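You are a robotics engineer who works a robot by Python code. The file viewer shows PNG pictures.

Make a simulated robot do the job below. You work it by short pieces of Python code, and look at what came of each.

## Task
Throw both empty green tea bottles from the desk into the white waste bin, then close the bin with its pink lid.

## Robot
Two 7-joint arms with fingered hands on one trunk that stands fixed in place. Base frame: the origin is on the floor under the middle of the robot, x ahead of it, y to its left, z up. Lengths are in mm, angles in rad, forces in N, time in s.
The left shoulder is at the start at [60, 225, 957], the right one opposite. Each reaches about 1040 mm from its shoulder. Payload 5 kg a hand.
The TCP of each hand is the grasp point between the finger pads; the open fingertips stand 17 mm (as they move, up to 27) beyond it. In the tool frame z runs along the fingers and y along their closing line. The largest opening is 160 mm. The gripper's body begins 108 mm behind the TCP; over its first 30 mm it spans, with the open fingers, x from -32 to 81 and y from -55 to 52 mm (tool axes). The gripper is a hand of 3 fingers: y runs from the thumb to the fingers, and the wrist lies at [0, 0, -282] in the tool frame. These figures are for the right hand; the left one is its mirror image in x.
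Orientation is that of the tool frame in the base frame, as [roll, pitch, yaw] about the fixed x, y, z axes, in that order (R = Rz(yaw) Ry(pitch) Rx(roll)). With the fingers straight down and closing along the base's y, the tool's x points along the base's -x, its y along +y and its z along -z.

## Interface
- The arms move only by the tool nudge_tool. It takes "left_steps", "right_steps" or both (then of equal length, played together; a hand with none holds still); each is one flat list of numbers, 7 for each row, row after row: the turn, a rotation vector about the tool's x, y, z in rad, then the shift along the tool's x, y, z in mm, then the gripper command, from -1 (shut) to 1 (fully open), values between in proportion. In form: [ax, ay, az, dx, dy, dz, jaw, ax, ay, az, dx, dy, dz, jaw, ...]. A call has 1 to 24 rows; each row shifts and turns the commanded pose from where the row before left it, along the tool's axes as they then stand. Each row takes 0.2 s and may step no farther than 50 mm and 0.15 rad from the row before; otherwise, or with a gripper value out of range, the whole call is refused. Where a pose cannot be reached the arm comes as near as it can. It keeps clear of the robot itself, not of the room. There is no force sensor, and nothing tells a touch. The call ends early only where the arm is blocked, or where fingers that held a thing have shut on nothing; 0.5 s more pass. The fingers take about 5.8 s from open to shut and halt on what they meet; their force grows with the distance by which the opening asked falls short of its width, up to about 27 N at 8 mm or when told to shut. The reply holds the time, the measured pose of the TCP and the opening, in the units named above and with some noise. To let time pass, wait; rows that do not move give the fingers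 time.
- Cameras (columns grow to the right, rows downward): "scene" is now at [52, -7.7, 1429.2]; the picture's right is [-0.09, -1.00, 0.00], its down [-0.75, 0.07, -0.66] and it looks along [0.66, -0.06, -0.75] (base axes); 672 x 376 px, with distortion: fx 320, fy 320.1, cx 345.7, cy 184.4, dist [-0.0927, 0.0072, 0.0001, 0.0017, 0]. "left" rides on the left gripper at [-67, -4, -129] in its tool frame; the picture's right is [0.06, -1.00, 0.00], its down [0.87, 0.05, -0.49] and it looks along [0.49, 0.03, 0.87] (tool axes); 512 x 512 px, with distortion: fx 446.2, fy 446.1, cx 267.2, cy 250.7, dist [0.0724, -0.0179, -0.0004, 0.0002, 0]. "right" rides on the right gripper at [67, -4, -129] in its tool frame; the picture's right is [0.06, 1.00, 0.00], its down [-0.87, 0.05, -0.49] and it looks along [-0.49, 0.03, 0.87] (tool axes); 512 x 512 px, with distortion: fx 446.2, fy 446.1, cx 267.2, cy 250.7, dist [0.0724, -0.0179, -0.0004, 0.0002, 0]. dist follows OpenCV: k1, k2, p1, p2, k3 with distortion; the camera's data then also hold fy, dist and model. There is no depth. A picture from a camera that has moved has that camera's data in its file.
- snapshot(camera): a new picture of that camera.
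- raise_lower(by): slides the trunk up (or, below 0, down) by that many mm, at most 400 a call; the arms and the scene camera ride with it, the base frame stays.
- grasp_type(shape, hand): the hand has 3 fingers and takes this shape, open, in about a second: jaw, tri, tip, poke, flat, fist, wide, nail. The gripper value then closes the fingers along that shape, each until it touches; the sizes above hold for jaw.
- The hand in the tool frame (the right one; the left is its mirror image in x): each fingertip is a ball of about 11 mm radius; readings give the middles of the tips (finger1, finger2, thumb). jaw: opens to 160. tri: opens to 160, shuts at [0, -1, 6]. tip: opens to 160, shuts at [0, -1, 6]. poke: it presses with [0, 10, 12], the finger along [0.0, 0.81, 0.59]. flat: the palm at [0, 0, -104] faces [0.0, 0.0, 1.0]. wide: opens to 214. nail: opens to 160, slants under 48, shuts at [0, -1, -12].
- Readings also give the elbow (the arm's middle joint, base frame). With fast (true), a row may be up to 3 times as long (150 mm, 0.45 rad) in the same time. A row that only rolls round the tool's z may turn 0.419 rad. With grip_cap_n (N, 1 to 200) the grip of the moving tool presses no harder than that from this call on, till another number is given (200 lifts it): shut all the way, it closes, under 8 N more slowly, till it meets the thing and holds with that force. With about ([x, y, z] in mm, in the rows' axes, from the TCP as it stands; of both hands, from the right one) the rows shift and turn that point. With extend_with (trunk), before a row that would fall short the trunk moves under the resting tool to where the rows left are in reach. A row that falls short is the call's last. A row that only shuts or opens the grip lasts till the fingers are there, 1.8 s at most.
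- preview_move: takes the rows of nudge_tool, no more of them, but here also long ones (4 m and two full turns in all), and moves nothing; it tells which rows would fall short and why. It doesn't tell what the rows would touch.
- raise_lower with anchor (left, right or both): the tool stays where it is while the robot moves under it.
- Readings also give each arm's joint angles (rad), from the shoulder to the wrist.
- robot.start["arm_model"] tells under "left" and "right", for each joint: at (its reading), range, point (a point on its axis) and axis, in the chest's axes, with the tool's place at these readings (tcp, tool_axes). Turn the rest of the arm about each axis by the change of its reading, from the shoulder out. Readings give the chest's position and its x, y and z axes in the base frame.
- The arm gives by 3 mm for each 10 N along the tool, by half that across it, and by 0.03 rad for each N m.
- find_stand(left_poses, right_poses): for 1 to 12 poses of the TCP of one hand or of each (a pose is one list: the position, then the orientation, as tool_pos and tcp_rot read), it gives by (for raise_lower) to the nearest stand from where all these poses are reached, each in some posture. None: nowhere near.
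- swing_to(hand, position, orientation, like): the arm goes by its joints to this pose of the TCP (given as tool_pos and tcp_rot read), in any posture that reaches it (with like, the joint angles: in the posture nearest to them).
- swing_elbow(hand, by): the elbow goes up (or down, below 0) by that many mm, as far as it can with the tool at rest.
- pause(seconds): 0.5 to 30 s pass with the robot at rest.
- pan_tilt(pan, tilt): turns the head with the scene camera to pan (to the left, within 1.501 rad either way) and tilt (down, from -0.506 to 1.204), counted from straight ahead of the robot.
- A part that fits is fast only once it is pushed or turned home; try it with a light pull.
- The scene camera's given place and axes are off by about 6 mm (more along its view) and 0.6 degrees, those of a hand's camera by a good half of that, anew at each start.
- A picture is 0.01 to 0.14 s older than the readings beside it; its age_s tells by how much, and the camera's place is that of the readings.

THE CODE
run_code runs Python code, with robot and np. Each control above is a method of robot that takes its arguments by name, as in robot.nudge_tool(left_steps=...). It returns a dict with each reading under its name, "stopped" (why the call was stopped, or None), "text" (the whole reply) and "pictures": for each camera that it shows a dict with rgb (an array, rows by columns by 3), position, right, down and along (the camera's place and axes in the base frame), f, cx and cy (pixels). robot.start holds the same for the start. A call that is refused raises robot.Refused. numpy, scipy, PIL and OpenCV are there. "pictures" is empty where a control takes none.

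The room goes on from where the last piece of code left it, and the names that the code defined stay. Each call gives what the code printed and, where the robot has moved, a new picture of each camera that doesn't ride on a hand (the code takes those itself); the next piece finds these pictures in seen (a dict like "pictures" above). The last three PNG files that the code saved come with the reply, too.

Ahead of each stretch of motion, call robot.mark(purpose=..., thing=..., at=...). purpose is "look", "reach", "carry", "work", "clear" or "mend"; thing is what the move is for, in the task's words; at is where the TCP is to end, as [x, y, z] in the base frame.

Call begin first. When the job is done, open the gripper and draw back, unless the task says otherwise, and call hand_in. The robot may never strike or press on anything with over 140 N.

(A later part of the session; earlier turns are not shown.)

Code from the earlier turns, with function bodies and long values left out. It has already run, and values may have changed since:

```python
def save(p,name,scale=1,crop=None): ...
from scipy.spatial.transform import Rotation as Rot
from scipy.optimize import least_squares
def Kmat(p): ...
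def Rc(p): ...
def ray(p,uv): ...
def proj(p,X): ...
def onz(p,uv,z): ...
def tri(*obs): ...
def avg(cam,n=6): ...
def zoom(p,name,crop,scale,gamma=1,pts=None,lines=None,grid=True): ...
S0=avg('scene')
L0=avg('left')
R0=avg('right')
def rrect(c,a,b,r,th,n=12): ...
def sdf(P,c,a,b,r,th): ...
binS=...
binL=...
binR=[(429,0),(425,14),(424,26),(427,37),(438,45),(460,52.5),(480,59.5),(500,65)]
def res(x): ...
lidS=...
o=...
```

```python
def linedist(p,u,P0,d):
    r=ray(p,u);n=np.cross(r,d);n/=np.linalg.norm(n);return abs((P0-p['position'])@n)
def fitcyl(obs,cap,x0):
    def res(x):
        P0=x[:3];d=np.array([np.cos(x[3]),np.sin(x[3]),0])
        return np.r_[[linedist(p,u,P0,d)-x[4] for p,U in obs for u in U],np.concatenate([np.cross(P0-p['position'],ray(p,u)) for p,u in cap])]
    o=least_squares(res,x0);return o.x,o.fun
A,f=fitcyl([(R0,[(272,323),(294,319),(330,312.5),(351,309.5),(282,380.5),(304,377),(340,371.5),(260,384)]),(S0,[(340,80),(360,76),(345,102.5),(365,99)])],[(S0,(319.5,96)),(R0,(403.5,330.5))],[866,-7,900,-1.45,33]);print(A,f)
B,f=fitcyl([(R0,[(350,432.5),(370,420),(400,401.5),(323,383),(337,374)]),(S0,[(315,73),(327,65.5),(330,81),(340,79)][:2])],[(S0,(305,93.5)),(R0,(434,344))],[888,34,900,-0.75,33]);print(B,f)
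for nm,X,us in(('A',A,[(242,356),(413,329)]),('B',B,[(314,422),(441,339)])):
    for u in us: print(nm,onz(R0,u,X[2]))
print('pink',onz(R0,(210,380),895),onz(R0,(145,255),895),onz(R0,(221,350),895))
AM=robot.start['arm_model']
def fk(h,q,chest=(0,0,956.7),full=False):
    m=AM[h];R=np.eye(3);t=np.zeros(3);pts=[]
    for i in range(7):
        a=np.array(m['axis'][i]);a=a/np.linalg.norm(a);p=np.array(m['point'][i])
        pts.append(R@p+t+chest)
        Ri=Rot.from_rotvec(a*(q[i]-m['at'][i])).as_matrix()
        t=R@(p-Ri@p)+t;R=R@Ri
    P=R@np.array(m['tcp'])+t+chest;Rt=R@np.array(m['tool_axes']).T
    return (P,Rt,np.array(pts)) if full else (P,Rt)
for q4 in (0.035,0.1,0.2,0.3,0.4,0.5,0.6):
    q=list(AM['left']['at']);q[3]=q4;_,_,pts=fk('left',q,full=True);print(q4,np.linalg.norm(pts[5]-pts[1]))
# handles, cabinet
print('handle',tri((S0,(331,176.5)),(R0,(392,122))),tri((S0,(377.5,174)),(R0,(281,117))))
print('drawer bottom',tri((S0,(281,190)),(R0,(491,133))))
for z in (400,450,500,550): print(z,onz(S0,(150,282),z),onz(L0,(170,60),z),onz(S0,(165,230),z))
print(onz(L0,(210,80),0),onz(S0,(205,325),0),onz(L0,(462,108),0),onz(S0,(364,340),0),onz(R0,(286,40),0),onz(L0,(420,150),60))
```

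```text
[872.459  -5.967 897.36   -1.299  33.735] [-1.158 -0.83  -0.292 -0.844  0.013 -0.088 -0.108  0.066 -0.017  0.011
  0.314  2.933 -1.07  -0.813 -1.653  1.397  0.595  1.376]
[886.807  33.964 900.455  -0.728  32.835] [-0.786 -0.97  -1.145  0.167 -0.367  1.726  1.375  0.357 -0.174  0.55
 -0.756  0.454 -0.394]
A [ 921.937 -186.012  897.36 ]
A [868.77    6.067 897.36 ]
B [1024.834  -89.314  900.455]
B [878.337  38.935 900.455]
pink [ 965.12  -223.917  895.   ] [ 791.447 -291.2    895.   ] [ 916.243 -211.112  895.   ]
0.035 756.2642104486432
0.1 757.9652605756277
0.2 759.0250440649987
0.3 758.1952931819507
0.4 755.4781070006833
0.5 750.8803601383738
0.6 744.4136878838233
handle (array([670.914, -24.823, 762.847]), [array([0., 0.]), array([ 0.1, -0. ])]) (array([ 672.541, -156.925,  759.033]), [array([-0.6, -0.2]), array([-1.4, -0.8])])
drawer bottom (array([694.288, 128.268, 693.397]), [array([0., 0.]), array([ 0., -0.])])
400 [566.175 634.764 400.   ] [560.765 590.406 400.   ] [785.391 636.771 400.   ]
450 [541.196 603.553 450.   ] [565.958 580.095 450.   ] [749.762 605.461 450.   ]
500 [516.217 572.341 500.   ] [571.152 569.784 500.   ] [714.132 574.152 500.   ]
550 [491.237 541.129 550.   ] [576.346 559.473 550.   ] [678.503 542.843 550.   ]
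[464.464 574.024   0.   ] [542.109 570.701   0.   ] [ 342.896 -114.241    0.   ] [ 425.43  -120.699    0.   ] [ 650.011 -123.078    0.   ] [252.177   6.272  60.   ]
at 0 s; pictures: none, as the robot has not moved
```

```python
from scipy.interpolate import PchipInterpolator, CubicSpline
from scipy.spatial.transform import Slerp, RotationSpline
UP=np.array([0,0,1.])
def state(n=4):
    rs=[robot.snapshot(camera='scene') for i in range(n)]
    return rs
def pose(h,rs=None):
    rs=rs or state()
    P=np.mean([r[h+'_tool_pos'] for r in rs],0)
    R=Rot.from_euler('xyz',[r[h+'_tcp_rot'] for r in rs]).mean().as_matrix()
    return P,R
def eul(R): return Rot.from_matrix(R).as_euler('xyz')
def dense(wps,blend=0.35):
    # wps: list of (P,R,w); straight legs with rounded corners
    N=200;n=len(wps)
    c=[max(np.linalg.norm(wps[i+1][0]-wps[i][0])/50,Rot.from_matrix(wps[i][1].T@wps[i+1][1]).magnitude()/0.15,1e-3) for i in range(n-1)]
    s=np.r_[0,np.cumsum(c)]
    sl=Slerp(s,Rot.from_matrix([w[1] for w in wps]))
    Ps=np.array([np.r_[w[0],w[2]] for w in wps])
    lin=lambda t:(np.array([np.interp(t,s,Ps[:,k]) for k in range(4)]),sl(np.clip(t,0,s[-1])))
    mix=lambda a,b,u:(a[0]*(1-u)+b[0]*u,a[1]*Rot.from_rotvec((a[1].inv()*b[1]).as_rotvec()*u))
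    def f(t):
        for i in range(1,n-1):
            b=blend*min(c[i-1],c[i])
            if abs(t-s[i])<b:
                u=(t-s[i]+b)/(2*b);a,m,e=lin(s[i]-b),lin(s[i]),lin(s[i]+b)
                return mix(mix(a,m,u),mix(m,e,u),u)
        return lin(t)
    return f,s[-1]
def path(wps,n=None,speed=0.9,blend=0.45,ease=(2,2)):
    f,L=dense(wps,blend)
    def prof(n):
        k=np.arange(n);return np.minimum(1,np.minimum((k+1)/(ease[0]+1),(n-k)/(ease[1]+1)))
    if n is None:
        n=1
        while prof(n).sum()*speed<L: n+=1
    t=np.cumsum(prof(n));t=t/t[-1]*L
    out=[wps[0]]
    for x in t:
        a,r=f(x);out.append((a[:3],r.as_matrix(),a[3]))
    return out
def rows(pp):
    o=[]
    for a,b in zip(pp[:-1],pp[1:]):
        rv=Rot.from_matrix(a[1].T@b[1]).as_rotvec();d=a[1].T@(b[0]-a[0])
        o+= [*map(float,rv),*map(float,d),float(np.clip(b[2]/80-1,-1,1))]
    return o
def show(r,h):
    print(r['stopped'],'t',r['time_s'],'chest',r['chest position'])
    for k in ('tool_pos','tcp_rot','grip_width','fingertips','joint angles','elbow'): print(' ',h,k,r[h+'_'+k])
def frame(y,z):
    z=np.array(z,float);z/=np.linalg.norm(z);y=np.array(y,float);y=y-z*(y@z);y/=np.linalg.norm(y);return np.c_[np.cross(y,z),y,z]
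print(robot.snapshot(camera='scene').keys())
aA=np.array([np.cos(-1.3),np.sin(-1.3),0]);nA=np.cross(UP,aA)
r_=np.radians(27)
RA=frame(nA*np.cos(r_)+UP*np.sin(r_),nA*np.sin(r_)-UP*np.cos(r_))
cA=np.array([869,6,897.])+aA*143
gA=cA-21*RA[:,2]
P,R=pose('right')
preA=gA-75*RA[:,2]
pp=path([(P,R,160),(preA,RA,92)],speed=0.85)
print(len(pp),gA,preA)
print(robot.preview_move(right_steps=rows(pp+[(gA,RA,92)]))['text'])
print([onz(L0,u,8) for u in [(310,57),(340,62.5),(365,41),(369,23),(345,4)]])
```

```text
dict_keys(['stopped', 'text', 'taken', 'pictures'])
Traceback (most recent call last):
  File "code7", line 60, in <module>
    P,R=pose('right')
        ~~~~^^^^^^^^^
  File "code7", line 10, in pose
    P=np.mean([r[h+'_tool_pos'] for r in rs],0)
               ~^^^^^^^^^^^^^^^
KeyError: 'right_tool_pos'
at 0 s; pictures: none, as the robot has not moved
```

```python
R_DOWN=np.diag([-1.,1,-1])
CMD={'right':(np.array([617.4,-173.9,1169.7]),R_DOWN,160),'left':(np.array([587.3,409.8,1163.6]),R_DOWN,160)}
preA=gA-75*RA[:,2]
pp=path([CMD['right'],(preA,RA,92)],speed=0.85)
print(len(pp),gA,preA)
print(robot.preview_move(right_steps=rows(pp+[(gA,RA,92)]))['text'])
print([onz(L0,u,8) for u in [(310,57),(340,62.5),(365,41),(369,23),(345,4)]])
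print(robot.snapshot(camera='right')['text'])
```

```text
14 [ 898.066 -134.339  915.711] [ 865.257 -143.447  982.537]
every row is in reach
right fingertips at the last pose, as now bent (base frame): [[974.0, -98.0, 950.0], [982.0, -126.0, 950.0], [821.0, -155.0, 869.0]]
[array([504.556, 303.596,   8.   ]), array([485.824, 224.9  ,   8.   ]), array([531.596, 162.145,   8.   ]), array([571.354, 154.359,   8.   ]), array([616.878, 215.89 ,   8.   ])]
taken
at 0 s; pictures: scene
```

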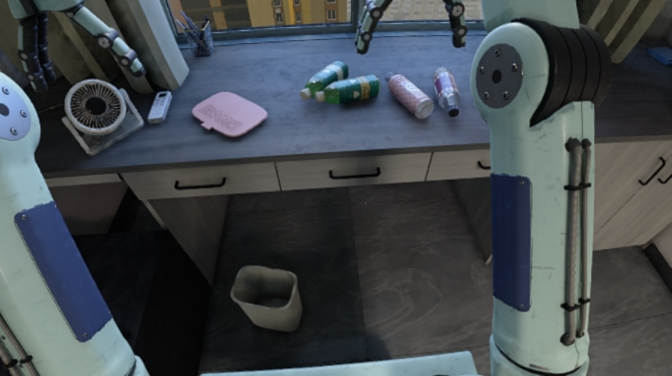

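```python
LAST={}
def go(pps,**kw):
    global r
    r=robot.nudge_tool(**{h+'_steps':rows(pp) for h,pp in pps.items()},**kw)
    for h,pp in pps.items():
        CMD[h]=pp[-1];show(r,h)
        Rm=Rot.from_euler('xyz',r[h+'_tcp_rot']).as_matrix()
        print('  err',np.array(r[h+'_tool_pos'])-pp[-1][0],Rot.from_matrix(Rm@pp[-1][1].T).as_rotvec())
    return r
robot.mark(purpose='reach',thing='first green tea bottle',at=gA.tolist())
r=go({'right':pp});print(r['text'][:300],r['pictures'].keys())
R1=avg('right');S1=avg('scene')
def bottle(cap,a,L=195,rad=33):
    a=np.array(a,float);n=np.cross(UP,a);n/=np.linalg.norm(n);m=np.cross(a,n);t=np.linspace(0,2*np.pi,40)[:,None]
    return [np.array(cap)+a*s+rr*(np.cos(t)*n+np.sin(t)*m) for s,rr in((0,15),(20,15),(64,rad),(L-4,rad))]
aB=np.array([np.cos(-.728),np.sin(-.728),0]);nB=np.cross(UP,aB)
zoom(R1,'a.png',(0,0,512,512),2,0.8,lines=bottle([869,6,897],aA)+bottle([879,40,897],aB))
```

```text
None t 3.1 chest [0.1, -0.3, 956.7]
  right tool_pos [864.6, -145.2, 981.6]
  right tcp_rot [2.667, -0.005, 1.842]
  right grip_width 94.1
  right fingertips [[15.3, 56.4, 5.9], [-14.5, 55.6, 6.0], [0.1, -59.4, 4.6]]
  right joint angles [-0.272, 0.913, -0.215, 0.698, -0.476, 1.323, -0.522]
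  right elbow [391.0, -220.5, 1189.6]
  err [-0.657 -1.753 -0.937] [ 0.006 -0.002  0.   ]
time_s: 3.1
left_tool_pos: [588.0, 410.2, 1162.7]
left_tcp_rot: [-3.141, -0.001, -3.141]
left_grip_width: 159.8
left_shape: jaw
left_fingertips: [[-15.3, 91.0, 6.1], [15.4, 90.3, 6.1], [0.0, -92.2, 4.9]]
left_joint angles: [-0.112, 0.504, -0.304, 0.628, -1.264, 2.578, 0.281]
left_elbow: [287.5, 326. dict_keys([])
at 3 s; pictures: scene, a.png
```

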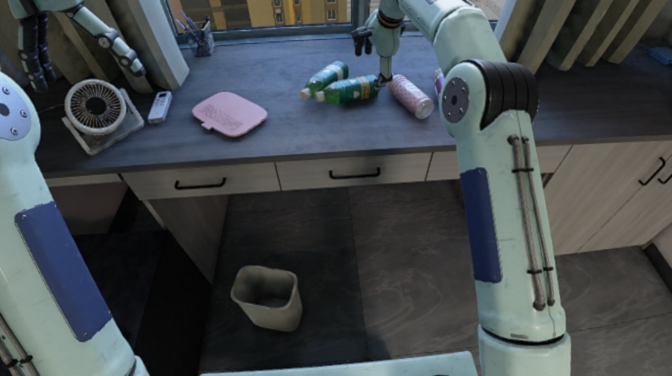

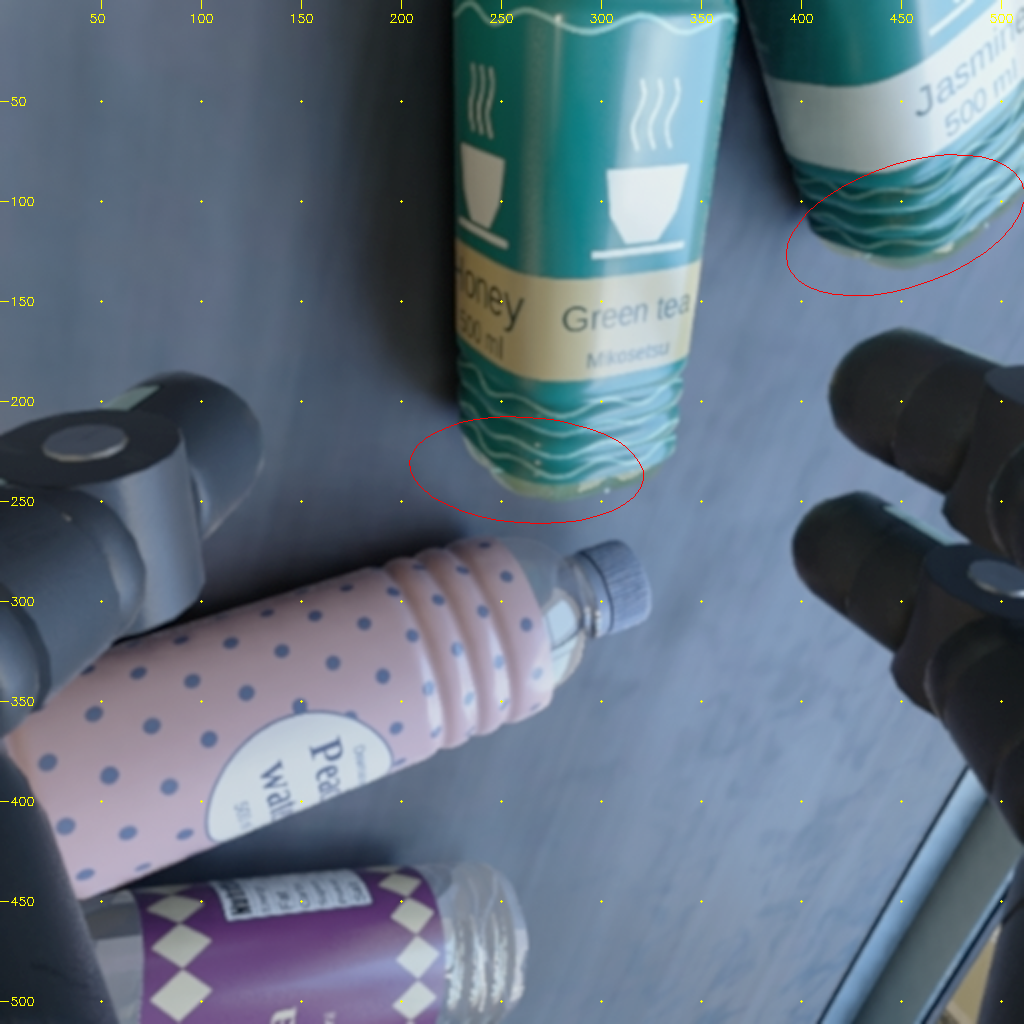

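```python
zoom(R1,'a.png',(210,0,400,260),5,0.9)
zoom(R0,'b.png',(20,215,240,405),6,0.9)
zoom(R0,'c.png',(265,305,345,385),14,0.8)
```

```text
at 3 s; pictures: a.png, b.png, c.png
```

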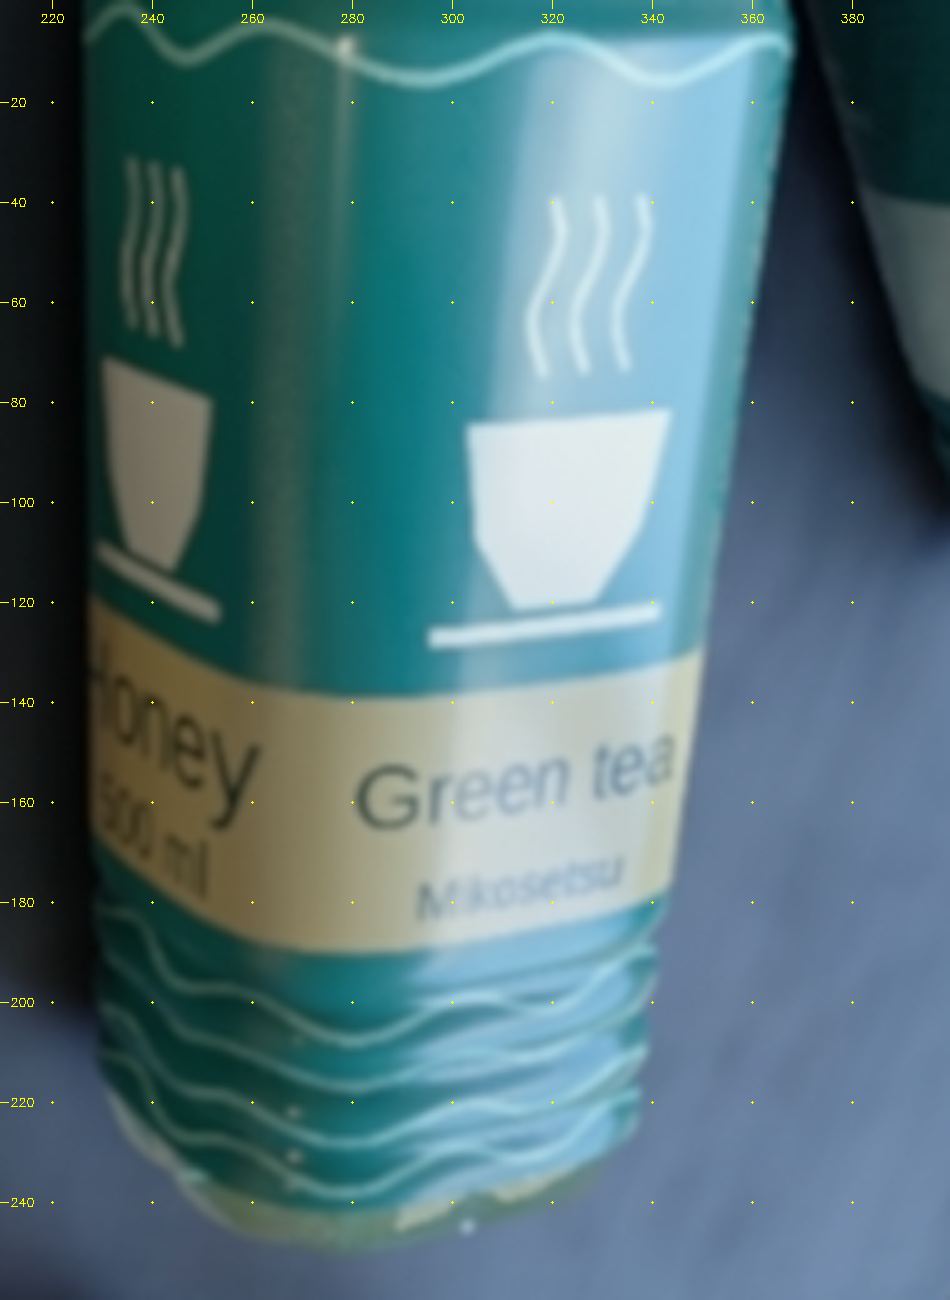

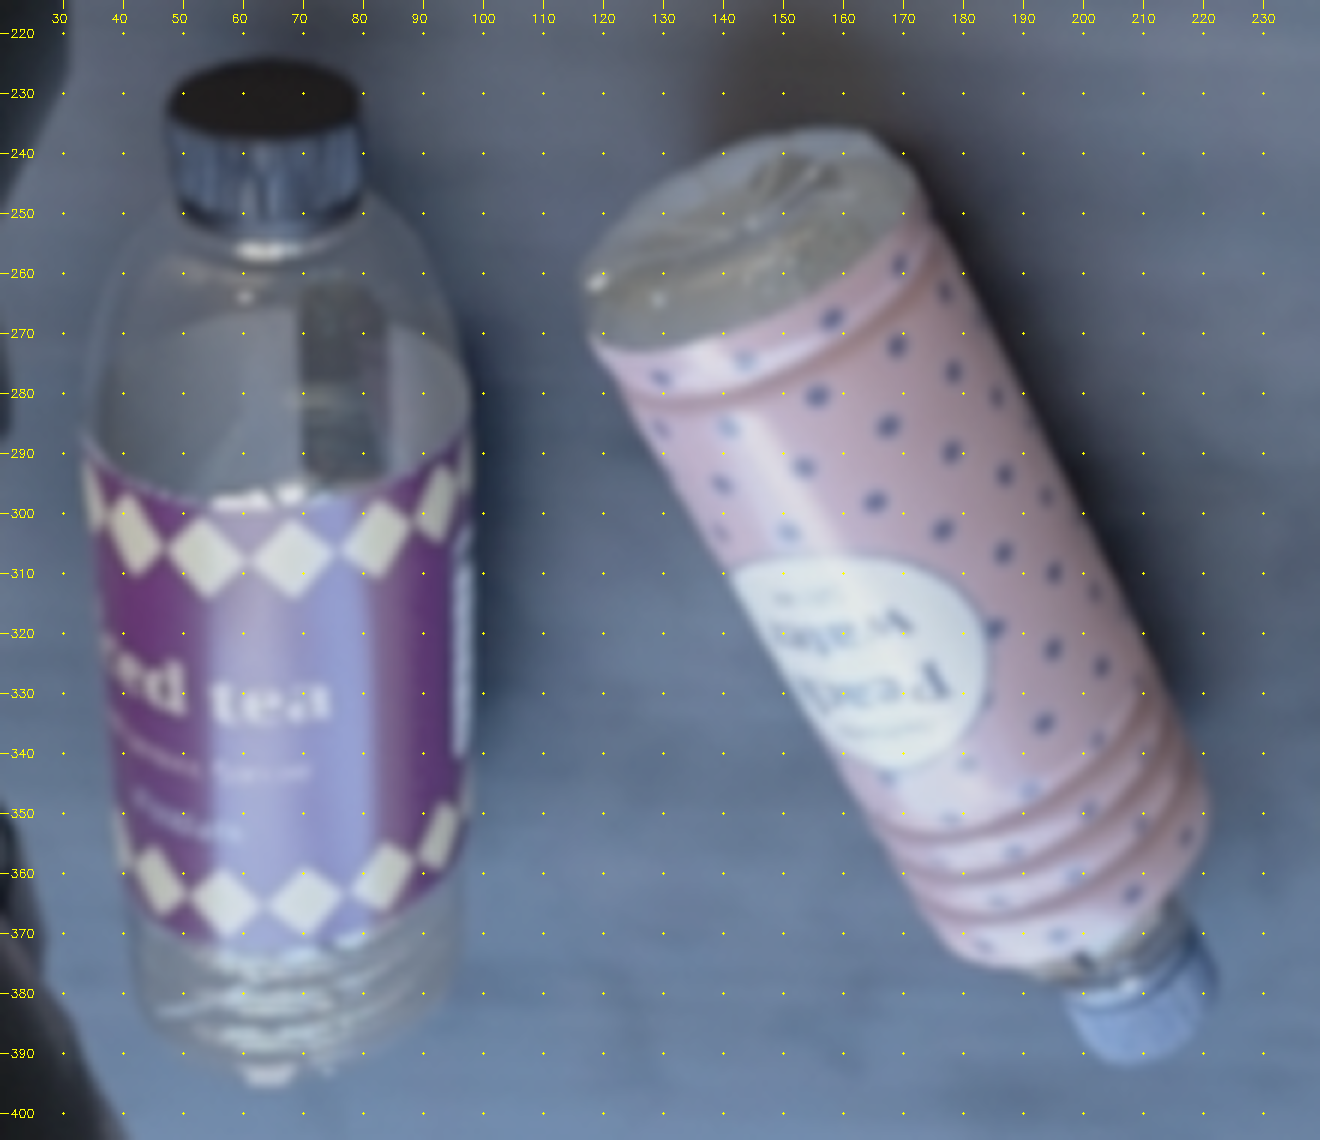

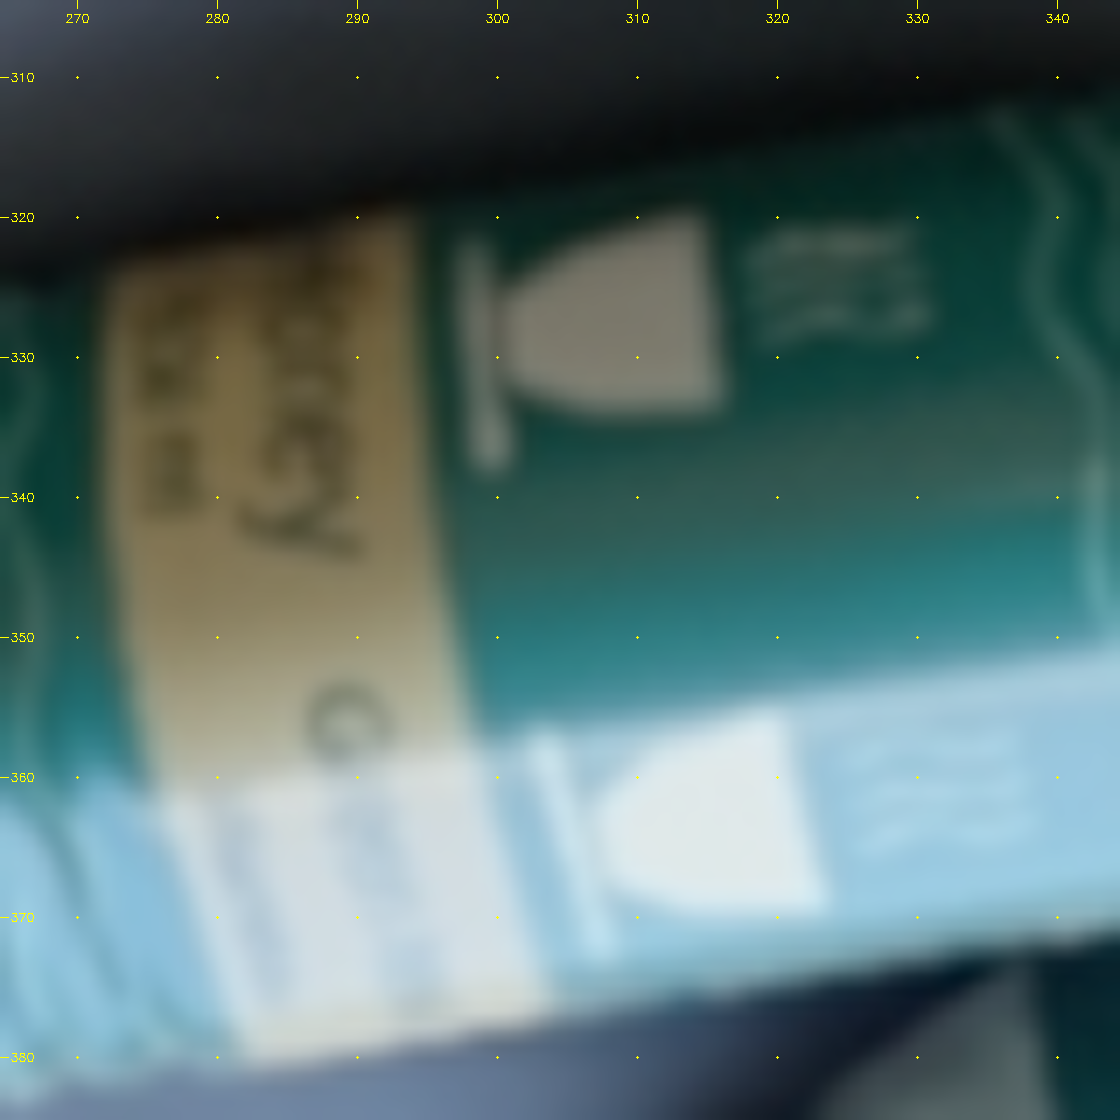

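```python
F=[[(R0,(314.7,319.5)),(R1,(230.3,70.7))],[(R0,(316.4,333.7)),(R1,(252.3,79.5))],[(R0,(320.7,355.2)),(R1,(303,84.5))],[(R0,(324,369.6)),(R1,(344,81.5))],
[(R0,(299.7,338.5)),(R1,(253.7,122.5))],[(R0,(303,356.3)),(R1,(295,127.3))],[(R0,(307.8,373.5)),(R1,(342,121.7))],[(R0,(289.3,356.2)),(R1,(287,159))],
[(R0,(193.5,335)),(R1,(191,337.5))],[(R0,(195,322.5)),(R1,(166,331))],[(R0,(208.3,363.3)),(R1,(262.6,312))],[(R0,(176.5,302.7)),(R1,(122,345.6))],[(R0,(165.3,298)),(R1,(104,369))],[(R0,(167.5,285.3)),(R1,(75.7,362.8))],[(R0,(168.8,272)),(R1,(46.3,356.4))]]
for f in F: print(tri(*f))
r1=r
def tips(r,h):
    Rm=Rot.from_euler('xyz',r[h+'_tcp_rot']).as_matrix();return np.array(r[h+'_tool_pos'])+np.array(r[h+'_fingertips'])@Rm.T
def ball(p,c,rad=11):
    d=c-p['position'];d/=np.linalg.norm(d);u=np.cross(d,[.3,.5,.8]);u/=np.linalg.norm(u);v=np.cross(d,u);t=np.linspace(0,2*np.pi,40)[:,None]
    return c+rad*(np.cos(t)*u+np.sin(t)*v)
zoom(R1,'a.png',(0,140,512,340),3,0.6,lines=[ball(R1,c) for c in tips(r1,'right')])
zoom(S1,'b.png',(330,20,420,110),10,0.6,lines=[ball(S1,c) for c in tips(r1,'right')])
zoom(S0,'c.png',(0,0,500,110),3.2 and 3,0.6,lines=[ball(S0,c) for h in('left','right') for c in tips(robot.start,h)])
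print({k:v for k,v in R1.items() if k!='rgb'})
```

```text
(array([ 890.13 , -101.638,  864.013]), [array([-1.4,  0.9]), array([-1.4, -4.1])])
(array([ 890.432, -101.857,  890.104]), [array([-1.2,  0.9]), array([-1.5, -3.9])])
(array([906.572, -96.797, 908.567]), [array([-1.1,  1.1]), array([-1.9, -3.9])])
(array([928.68 , -90.035, 908.333]), [array([-0.9,  1.2]), array([-2. , -3.3])])
(array([ 895.507, -120.793,  894.001]), [array([-0.8,  0.9]), array([-1.5, -2.7])])
(array([ 910.19 , -116.443,  907.848]), [array([-0.8,  1.1]), array([-2. , -2.9])])
(array([ 935.559, -108.102,  908.906]), [array([-0.6,  1.2]), array([-2.2, -2.4])])
(array([ 911.248, -132.168,  907.897]), [array([-0.8,  1.3]), array([-2.3, -2.7])])
(array([ 888.367, -242.132,  905.683]), [array([-0.6,  1.4]), array([-2.3, -1.9])])
(array([ 875.299, -241.228,  899.808]), [array([-0.7,  1.4]), array([-2.4, -2.1])])
(array([ 929.694, -225.303,  906.203]), [array([-0.4,  1.5]), array([-2.5, -1.7])])
(array([ 859.96 , -263.708,  883.184]), [array([-0.2,  0.4]), array([-0.7, -0.6])])
(array([ 850.828, -275.07 ,  888.325]), [array([-0.4,  0.7]), array([-1.2, -1.1])])
(array([ 836.362, -272.787,  884.021]), [array([-0.4,  0.6]), array([-1., -1.])])
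(array([ 822.346, -271.794,  878.204]), [array([-0.3,  0.4]), array([-0.9, -0.8])])
{'position': array([ 785.9,  -97.1, 1096.1]), 'right': array([0.838, 0.297, 0.457]), 'down': array([ 0.065, -0.886,  0.459]), 'along': array([ 0.541, -0.355, -0.762]), 'f': 446.2, 'cx': 267.2, 'cy': 250.7, 'fy': 446.1, 'dist': array([ 0.072, -0.018, -0.   ,  0.   ,  0.   ]), 'model': 'radial', 'age_s': 0.05}
at 3 s; pictures: a.png, b.png, c.png
```

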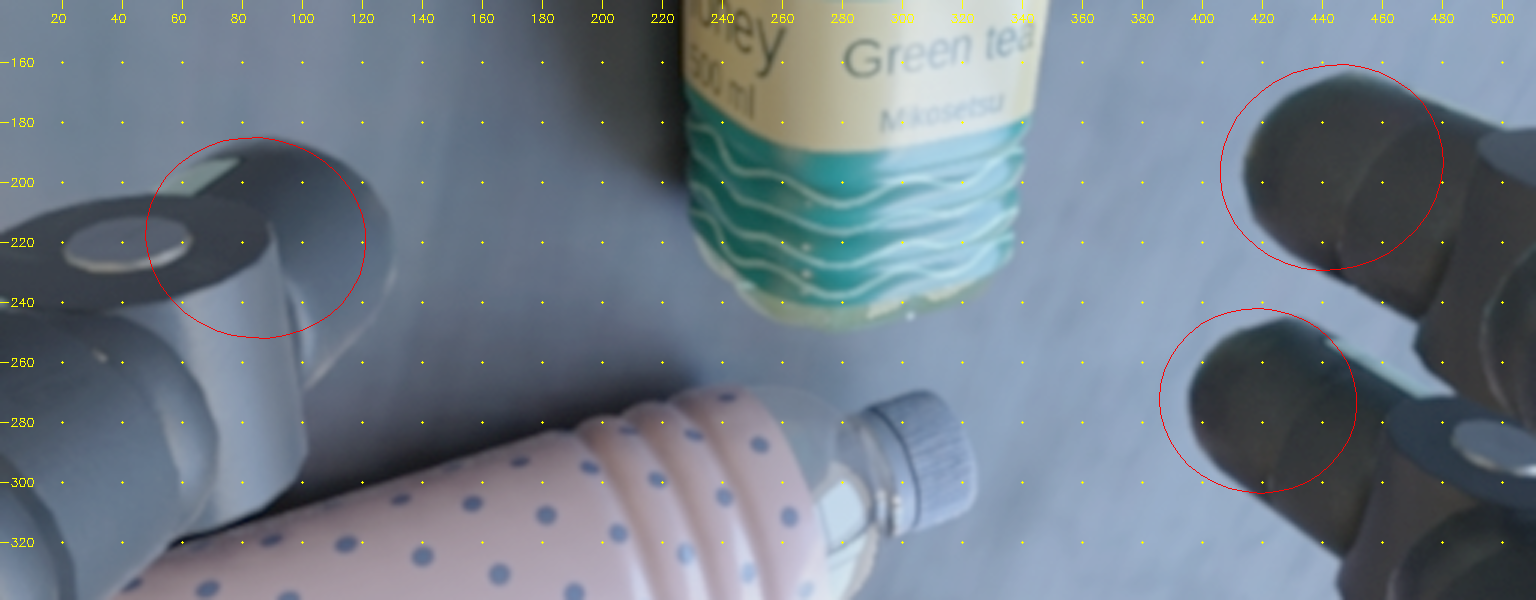

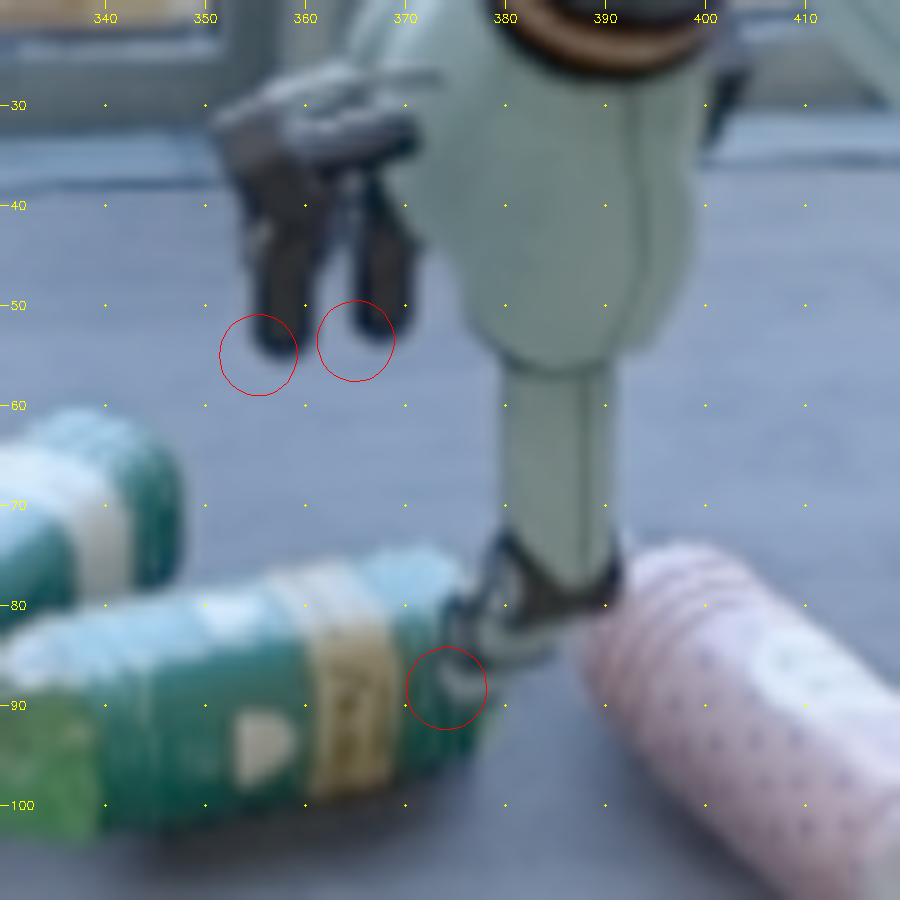

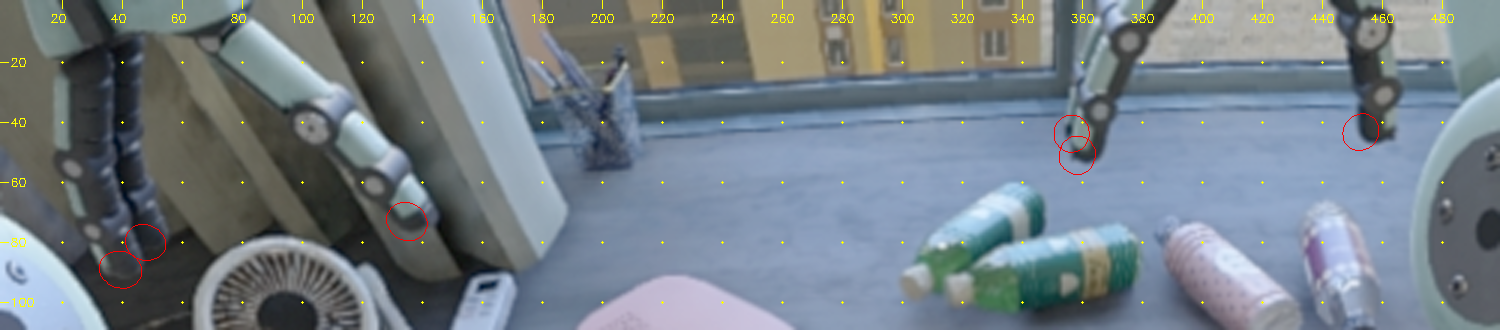

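```python
for p in(S0,S1):p['cam']='scene'
for p in(R0,R1):p['cam']='right'
L0['cam']='left'
_avg=avg
def avg(cam,n=6):
    p=_avg(cam,n);p['cam']=cam;return p
IDX={'scene':0,'left':6,'right':12}
def cor(p,m=None):
    m=MOUNT if m is None else m
    k=IDX[p['cam']];q=dict(p);R=Rot.from_matrix(Rc(p)).as_matrix()
    q['position']=p['position']+R.T@m[k+3:k+6]
    R2=Rot.from_rotvec(m[k:k+3]*1e-3).as_matrix()@R
    q['right'],q['down'],q['along']=R2;return q
SIG=np.array([7,7,7,4,4,7, 4,4,4,2.2,2.2,4, 4,4,4,2.2,2.2,4.])
F[1].append((S0,(355.5,90.3))) if False else None
F2=F+[[(S0,(319.5,96)),(R0,(403.5,330.5))],[(S0,(305,93.5)),(R0,(434,344))],[(S0,(356,94)),(R0,(309,327.5)),(R1,(240.5,92))],[(S0,(352.5,80.5)),(R0,(315.7,363)),(R1,(322,100))],[(S0,(326,70.7)),(R0,(370,407))],[(S0,(453,112)),(R0,(63.5,231))],
 [(S0,(331,176.5)),(R0,(392,122))],[(S0,(377.5,174)),(R0,(281,117))],[(S0,(281,190)),(R0,(491,133))]]
t1=tips(r1,'right');tl=tips(robot.start,'left');tr=tips(robot.start,'right')
KN=[(R1,t1[i],proj(R1,t1[i])[0]+[9,1],3) for i in range(3)]+[(S1,t1[0],(357.7,51.8),.8),(S1,t1[1],(367.8,50.3),.8),(S0,tr[0],(361.5,47.5),1),(S0,tr[2],(456,40.5),1.2),(S0,tl[2],(137.5,70),1.2),(S0,tl[1],(41,86),1.2),(S0,tl[0],(49,77),1.2)]
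BINOBS=[(S0,binS),(L0,binL),(R0,binR)]
tile=[(L0,(462,108)),(L0,(478,8)),(S0,(364,340)),(S0,(349.5,200)),(R0,(287,30)),(R0,(282.5,105))]
edge=[(S0,(330,151.8)),(S0,(200,160.5)),(R0,(300,141.5)),(R0,(160,134))]
def ba(x):
    m=x[:18];C={}
    def c(p):
        if id(p) not in C:C[id(p)]=cor(p,m)
        return C[id(p)]
    o=[m/SIG]
    for f in F2:
        ob=[(c(p),u) for p,u in f];X=tri(*ob)[0]
        o+=[(proj(p,X)[0]-u)/1.0 for p,u in ob]
    o+=[(proj(c(p),X)[0]-u)/s for p,X,u,s in KN]
    b=x[18:25]
    o+=[sdf([onz(c(p),u,b[2]) for u in U],b[:3],*b[3:])/2.5 for p,U in BINOBS]
    o.append([(onz(c(p),u,0)[1]-x[25])/4 for p,u in tile])
    o.append([(onz(c(p),u,x[26])[0]-x[27])/3 for p,u in edge])
    return np.concatenate(o)
X=np.r_[np.zeros(18),562,255,300,155,236,43,-.238,-120,850,675]
o=least_squares(ba,X,diff_step=None,x_scale='jac');X=o.x;MOUNT=X[:18];print(X,o.cost)
print(np.sqrt(np.diag(np.linalg.inv(o.jac.T@o.jac))))
cR0,cR1,cS0,cL0=map(cor,(R0,R1,S0,L0))
A,f=fitcyl([(cR0,[(272,323),(294,319),(330,312.5),(282,380.5),(304,377),(340,371.5)]),(cR1,[(226.5,20),(227,100),(227.5,165),(364.5,30),(355.5,90),(349.5,130),(343.5,175)])],[(cS0,(319.5,96)),(cR0,(403.5,330.5))],[866,-7,900,-1.45,33]);print(A,f)
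B,f=fitcyl([(cR0,[(350,432.5),(370,420),(400,401.5),(323,383),(337,374)]),(cR1,[(381.5,37),(393,77),(373,10)])],[(cS0,(305,93.5)),(cR0,(434,344))],[888,34,900,-0.75,33]);print(B,f)
for nm,Y,us in(('A',A,[(242,356),(413,329)]),('B',B,[(314,422),(441,339)])):
    for u in us: print(nm,onz(cR0,u,Y[2]))
```

```text
[   7.543    6.968    5.404    0.683   -0.273    3.274   -0.983   -1.592
   -0.042    0.006   -0.091   -1.438    0.461   -2.738   -5.154   -3.265
   -0.465   -0.277  561.649  255.721  296.312  155.398  236.819   44.814
   -0.235 -118.152  842.511  678.077] 21.187125492328843
[2.652 2.449 2.123 2.361 2.156 1.519 2.619 2.618 3.643 2.03  2.014 3.405
 1.849 1.83  2.582 0.683 0.686 1.053 1.928 1.755 4.348 1.436 1.733 2.506
 0.01  2.497 4.134 3.081]
[889.313   1.281 876.871  -1.291  34.565] [ 1.095  1.112  1.15  -0.317 -0.119  0.35  -0.669 -0.992 -1.413 -0.081
 -0.107 -0.161  0.152 -0.865 -0.849 -1.329  1.288  0.126  1.089]
[907.479  43.602 877.283  -0.728  33.991] [-0.006 -0.048 -0.014  0.954  0.275 -0.474 -0.882  0.196  0.004 -0.424
 -0.034 -0.032  0.25   0.107]
A [ 940.65  -188.815  876.871]
A [886.177  13.751 876.871]
B [1053.145  -86.755  877.283]
B [898.862  50.009 877.283]
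at 3 s; pictures: none, as the robot has not moved
```

```python
aA=np.array([np.cos(-1.291),np.sin(-1.291),0]);nA=np.cross(UP,aA)
capA=np.array([886,13.5,877.]);capB=np.array([899,51,877.])
r_=np.radians(29)
RA=frame(nA*np.cos(r_)+UP*np.sin(r_),nA*np.sin(r_)-UP*np.cos(r_))
cA=capA+aA*130
gA=cA-11*RA[:,2]+3*RA[:,1]
pp=path([CMD['right'],(gA,RA,86)],n=5,ease=(1,2))
t=robot.preview_move(right_steps=rows(pp))['text'];print(t)
if t.startswith('every row'):
    robot.mark(purpose='reach',thing='first green tea bottle',at=gA.tolist())
    r=go({'right':pp});print(tips(r,'right'))
    R2=avg('right')
    zoom(cor(R2),'a.png',(0,0,512,512),2,0.7,lines=bottle(capA,aA,207,34.5)[2:]+bottle(capA,aA,134,34.5)[3:])
```

```text
every row is in reach
right fingertips at the last pose, as now bent (base frame): [[965.0, -83.0, 910.0], [973.0, -112.0, 910.0], [873.0, -125.0, 856.0]]
None t 4.8 chest [-1.3, 0.1, 955.6]
  right tool_pos [915.0, -114.3, 893.9]
  right tcp_rot [2.643, -0.004, 1.85]
  right grip_width 85.0
  right fingertips [[15.1, 54.2, 6.3], [-15.3, 53.1, 5.9], [0.7, -53.4, 4.0]]
  right joint angles [-0.218, 1.169, -0.192, 0.442, -0.45, 1.288, -0.517]
  right elbow [437.9, -196.3, 1096.8]
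  err [-4.297 -2.107  5.825] [ 0.002  0.008 -0.001]
[[ 959.515  -85.914  914.345]
 [ 966.78  -115.455  914.049]
 [ 871.531 -125.913  864.855]]
at 5 s; pictures: scene, a.png
```

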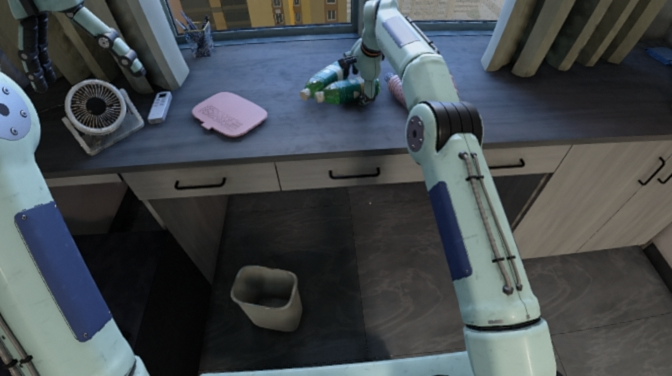

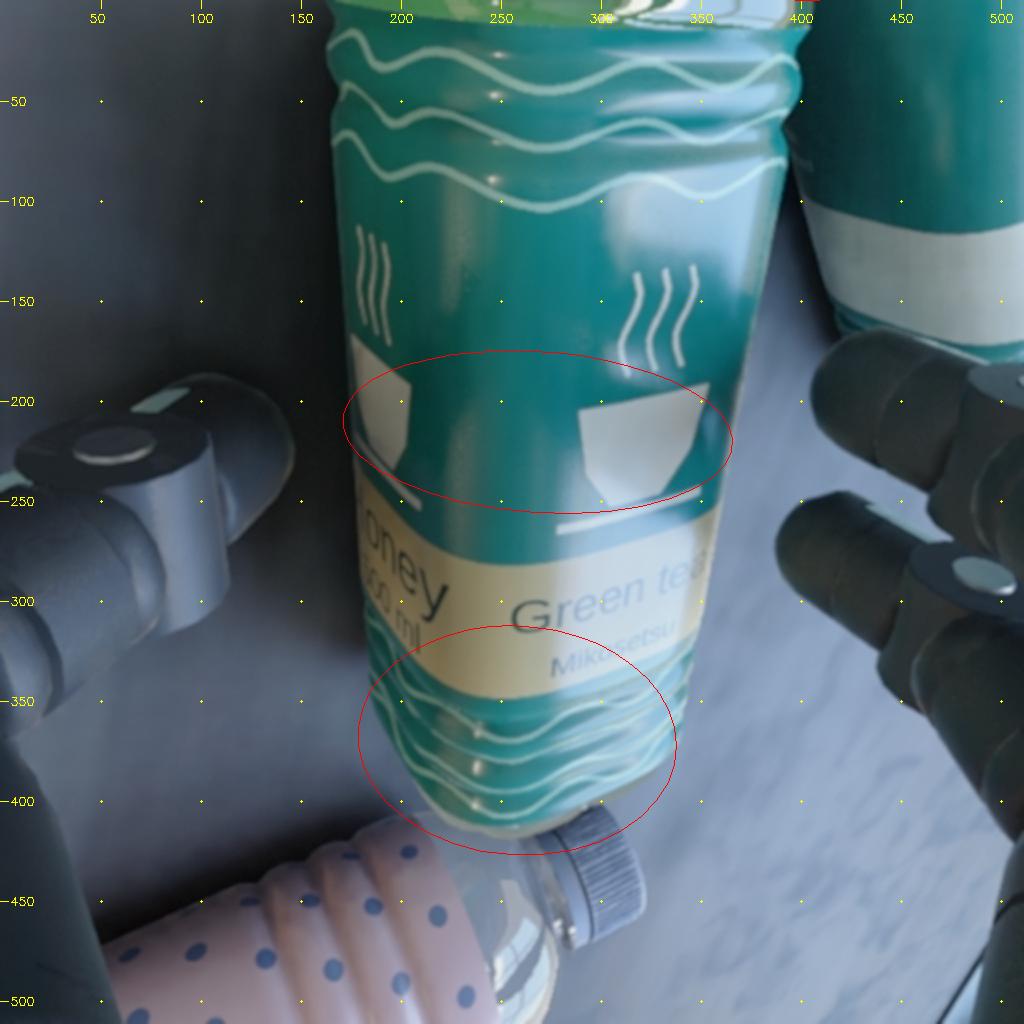

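```python
r2=r
print(fk('right',r['right_joint angles']),fk('right',r1['right_joint angles'])[0],r1['right_tool_pos'])
def tcp_from_cam(p):
    s=1 if p['cam']=='right' else -1
    ref=R0 if s==1 else L0;h=p['cam']
    Rt0=Rot.from_euler('xyz',robot.start[h+'_tcp_rot']).as_matrix()
    M=Rot.from_matrix(Rc(ref)@Rt0).as_matrix()
    Rt=Rot.from_matrix(Rc(p).T@M).as_matrix()
    return p['position']-Rt@np.array([67*s,-4,-129]),Rt
print(tcp_from_cam(R2)[0],gA,tcp_from_cam(R1)[0],preA,tcp_from_cam(R0)[0],tcp_from_cam(L0)[0])
for i in range(3): print(robot.snapshot(camera='right')['pictures']['right']['position'])
for i,u in zip((0,1,2,3,4,5,6,7),[(174.5,166),(204.5,191),(288.7,204.3),(354.3,190),(209.5,252.5),(277.7,263.7),(349.5,244.5),(265,307.5)]): F2[i].append((R2,u))
F2[10].append((R2,(232,497.7)))
o=least_squares(ba,X,x_scale='jac');X=o.x;MOUNT=X[:18];print(X,o.cost)
for f in F2[:8]+F2[15:]: 
    Y,e=tri(*[(cor(p),u) for p,u in f]);print(Y,(Y-capA)@nA,e)
```

```text
(array([ 916.441, -114.911,  893.687]), array([[-0.276,  0.845,  0.459],
       [ 0.961,  0.24 ,  0.135],
       [ 0.004,  0.478, -0.878]])) [ 864.326 -143.884  982.099] [864.6, -145.2, 981.6]
[ 915.706 -115.232  894.398] [ 919.297 -112.193  888.075] [ 864.087 -144.44   982.999] [ 865.257 -143.447  982.537] [ 618.698 -175.384 1169.102] [ 586.269  410.384 1162.865]
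[ 834.5  -69.2 1005.9]
[ 834.5  -69.2 1005.9]
[ 834.5  -69.2 1005.9]
[   6.324    7.04     5.175    0.674    0.304    3.729   -1.947   -1.491
    0.202   -0.069   -0.353   -1.851    2.518   -2.691   -4.931   -3.052
   -0.973    0.057  563.109  255.842  295.94   155.596  236.888   44.878
   -0.235 -118.004  842.639  678.617] 26.818631121769997
[ 886.575 -103.424  869.383] -31.737638914436392 [array([-0.5,  0.7]), array([-0.5, -0.1]), array([-1.3, -2.3])]
[ 887.499 -103.347  893.436] -30.827361387386215 [array([-0.1,  0.2]), array([-0.3, -0.3]), array([-0.1, -0.3])]
[904.069 -98.345 910.748] -13.521089403682462 [array([-0.1,  0.1]), array([-0.2, -0.4]), array([ 0., -0.])]
[926.906 -91.614 909.338] 10.286953375244627 [array([-0.1, -0.1]), array([-0.3, -0.2]), array([0.9, 0.1])]
[ 893.921 -121.982  894.844] -29.801417106185234 [array([ 0.1, -0.2]), array([0.1, 0.2]), array([0.6, 0.4])]
[ 909.217 -117.773  908.053] -13.937825248228606 [array([0., 0.]), array([0.2, 0.2]), array([-0.5, -0.2])]
[ 935.231 -109.568  908.1  ] 13.330116965365267 [array([ 0. , -0.2]), array([-0.4,  0.3]), array([ 1.1, -0.1])]
[ 910.702 -133.522  907.435] -16.860729632835888 [array([-0. ,  0.1]), array([-0. ,  0.1]), array([-0.4, -0.3])]
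[884.702   0.158 882.3  ] -4.931777922784216 [array([-0.2, -0.2]), array([-0.5, -0.5])]
[906.801  43.33  878.722] 28.230286551499724 [array([0. , 0.1]), array([0.1, 0.1])]
[ 890.631 -110.895  878.438] -29.90214344773261 [array([-0.2, -0.1]), array([-0.6, -0.1]), array([-0.3, -0.7])]
[ 918.393 -102.525  908.487] -0.9085828429844034 [array([-0.2, -0.1]), array([-0.3,  0.1]), array([-0.8,  0. ])]
[990.34  -25.732 904.872] 89.44768756385157 [array([0.1, 0.1]), array([0.2, 0.2])]
[ 776.018 -378.404  879.54 ] -213.93344330472266 [array([-0.2,  0. ]), array([-0.5, -0.1])]
[676.058 -19.924 747.603] -211.00831798583727 [array([0.4, 0.2]), array([0.9, 0.5])]
[ 677.464 -154.718  744.486] -246.881226007256 [array([0.2, 0.1]), array([0.4, 0.2])]
[700.268 136.996 676.069] -144.40460765503167 [array([-0.1, -0.1]), array([-0.2, -0.1])]
at 5 s; pictures: none, as the robot has not moved
```

```python
g2=gA-4*RA[:,2]
robot.mark(purpose='reach',thing='first green tea bottle',at=g2.tolist())
r=go({'right':[CMD['right'],(g2,RA,70),(g2,RA,40)]},grip_cap_n=12);print(tips(r,'right'))
R3=avg('right')
zoom(cor(R3),'a.png',(0,0,512,512),2,0.7)
```

```text
None t 6.2 chest [-0.0, -0.2, 956.9]
  right tool_pos [917.5, -112.7, 890.6]
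  right tcp_rot [2.634, -0.007, 1.849]
  right grip_width 54.0
  right fingertips [[15.0, 37.5, 5.8], [-15.3, 38.5, 6.4], [0.9, -38.1, 4.1]]
  right joint angles [-0.22, 1.154, -0.187, 0.483, -0.442, 1.244, -0.497]
  right elbow [435.0, -197.8, 1102.6]
  err [ 0.067  0.028 -0.974] [ 0.007  0.001 -0.002]
[[ 947.629  -88.591  903.864]
 [ 957.07  -117.405  903.613]
 [ 887.111 -120.283  868.504]]
at 6 s; pictures: scene, a.png
```

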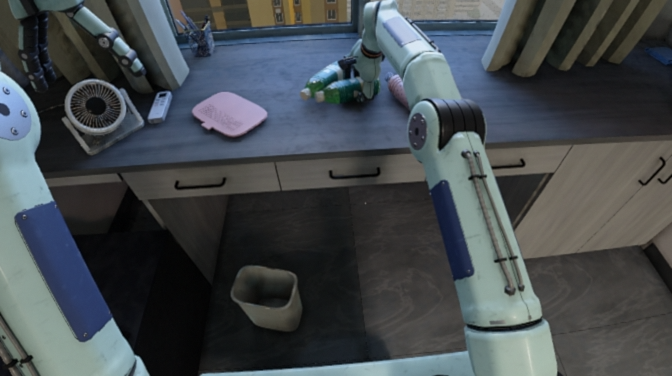

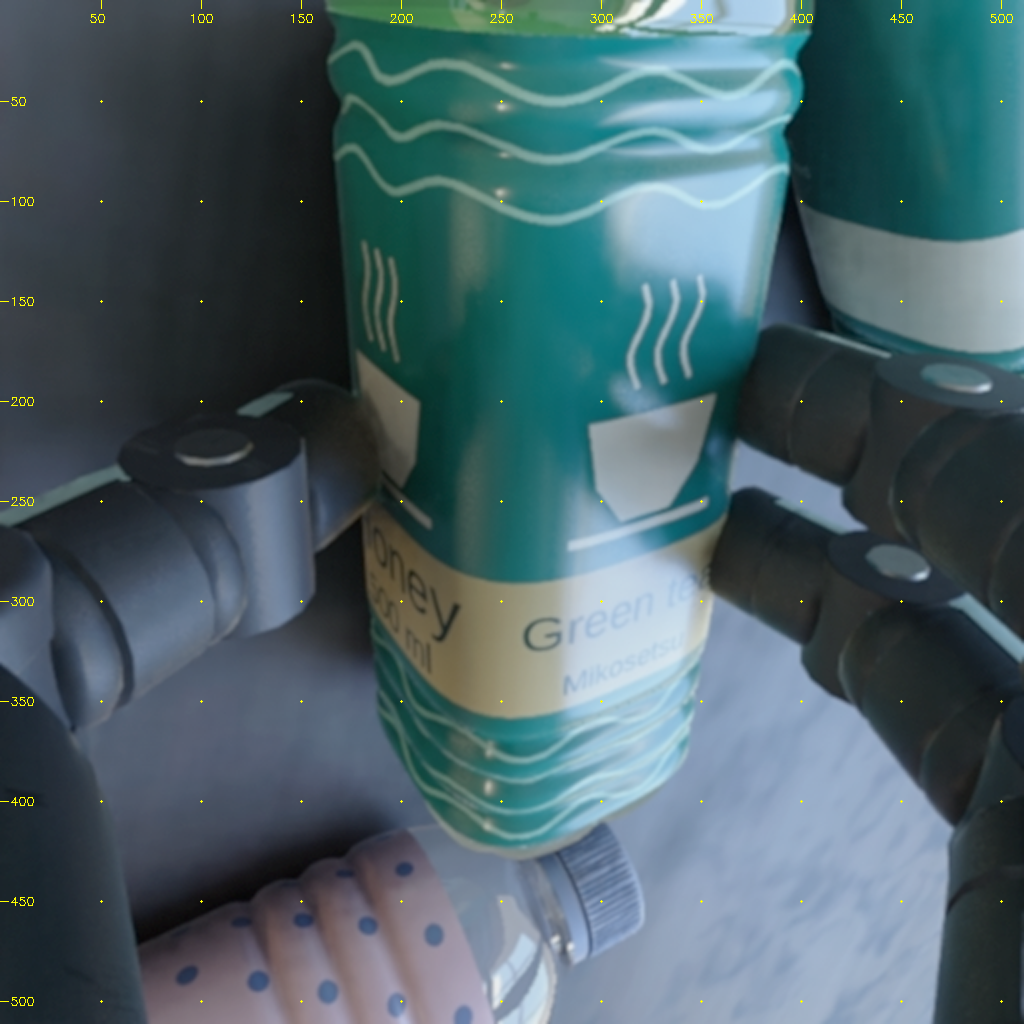

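```python
BIN=X[18:21].copy();th=X[24];Sv=np.array([np.cos(th),np.sin(th),0]);Lv=np.cross(UP,Sv)
hd=np.array([0.55,0.835,0]);hd/=np.linalg.norm(hd);a_=np.radians(75)
RdA=frame(np.cross(hd,UP),hd*np.sin(a_)-UP*np.cos(a_))
off=RdA@np.array([-77,-2,14])
dA=BIN+Lv*35-off;dA[2]=338
print(dA,[((dA+RdA@np.array(v)-BIN)@np.c_[Sv,Lv,UP]) for v in([-77,-2,14],[66,-2,14],[130,-2,14])])
robot.mark(purpose='carry',thing='first green tea bottle',at=dA.tolist())
P,R,w=CMD['right']
pp=path([(P,R,40),(P+[-16,-4,35],R,40),(P+[-70,0,75],R,40)],n=5,ease=(2,1))
t=robot.preview_move(right_steps=rows(pp))['text'];print(t)
r=go({'right':pp})
R4=avg('right')
zoom(cor(R4),'a.png',(0,0,512,512),2,0.7)
```

```text
[576.468 294.126 338.   ] [array([  0.  ,  35.  , -35.94]), array([ 12.587,  69.805, 102.187]), array([ 18.221,  85.382, 164.006])]
every row is in reach
right fingertips at the last pose, as now bent (base frame): [[878.0, -88.0, 980.0], [886.0, -117.0, 980.0], [817.0, -121.0, 945.0]]
None t 7.6 chest [-0.1, -0.2, 956.9]
  right tool_pos [847.7, -111.4, 966.7]
  right tcp_rot [2.632, -0.003, 1.848]
  right grip_width 53.6
  right fingertips [[15.0, 37.2, 6.5], [-14.9, 36.3, 5.8], [0.9, -38.1, 4.1]]
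  right joint angles [-0.328, 0.824, -0.208, 0.951, -0.445, 1.094, -0.379]
  right elbow [365.9, -215.0, 1220.6]
  err [0.267 1.328 0.126] [ 0.004 -0.002 -0.003]
at 8 s; pictures: scene, a.png
```

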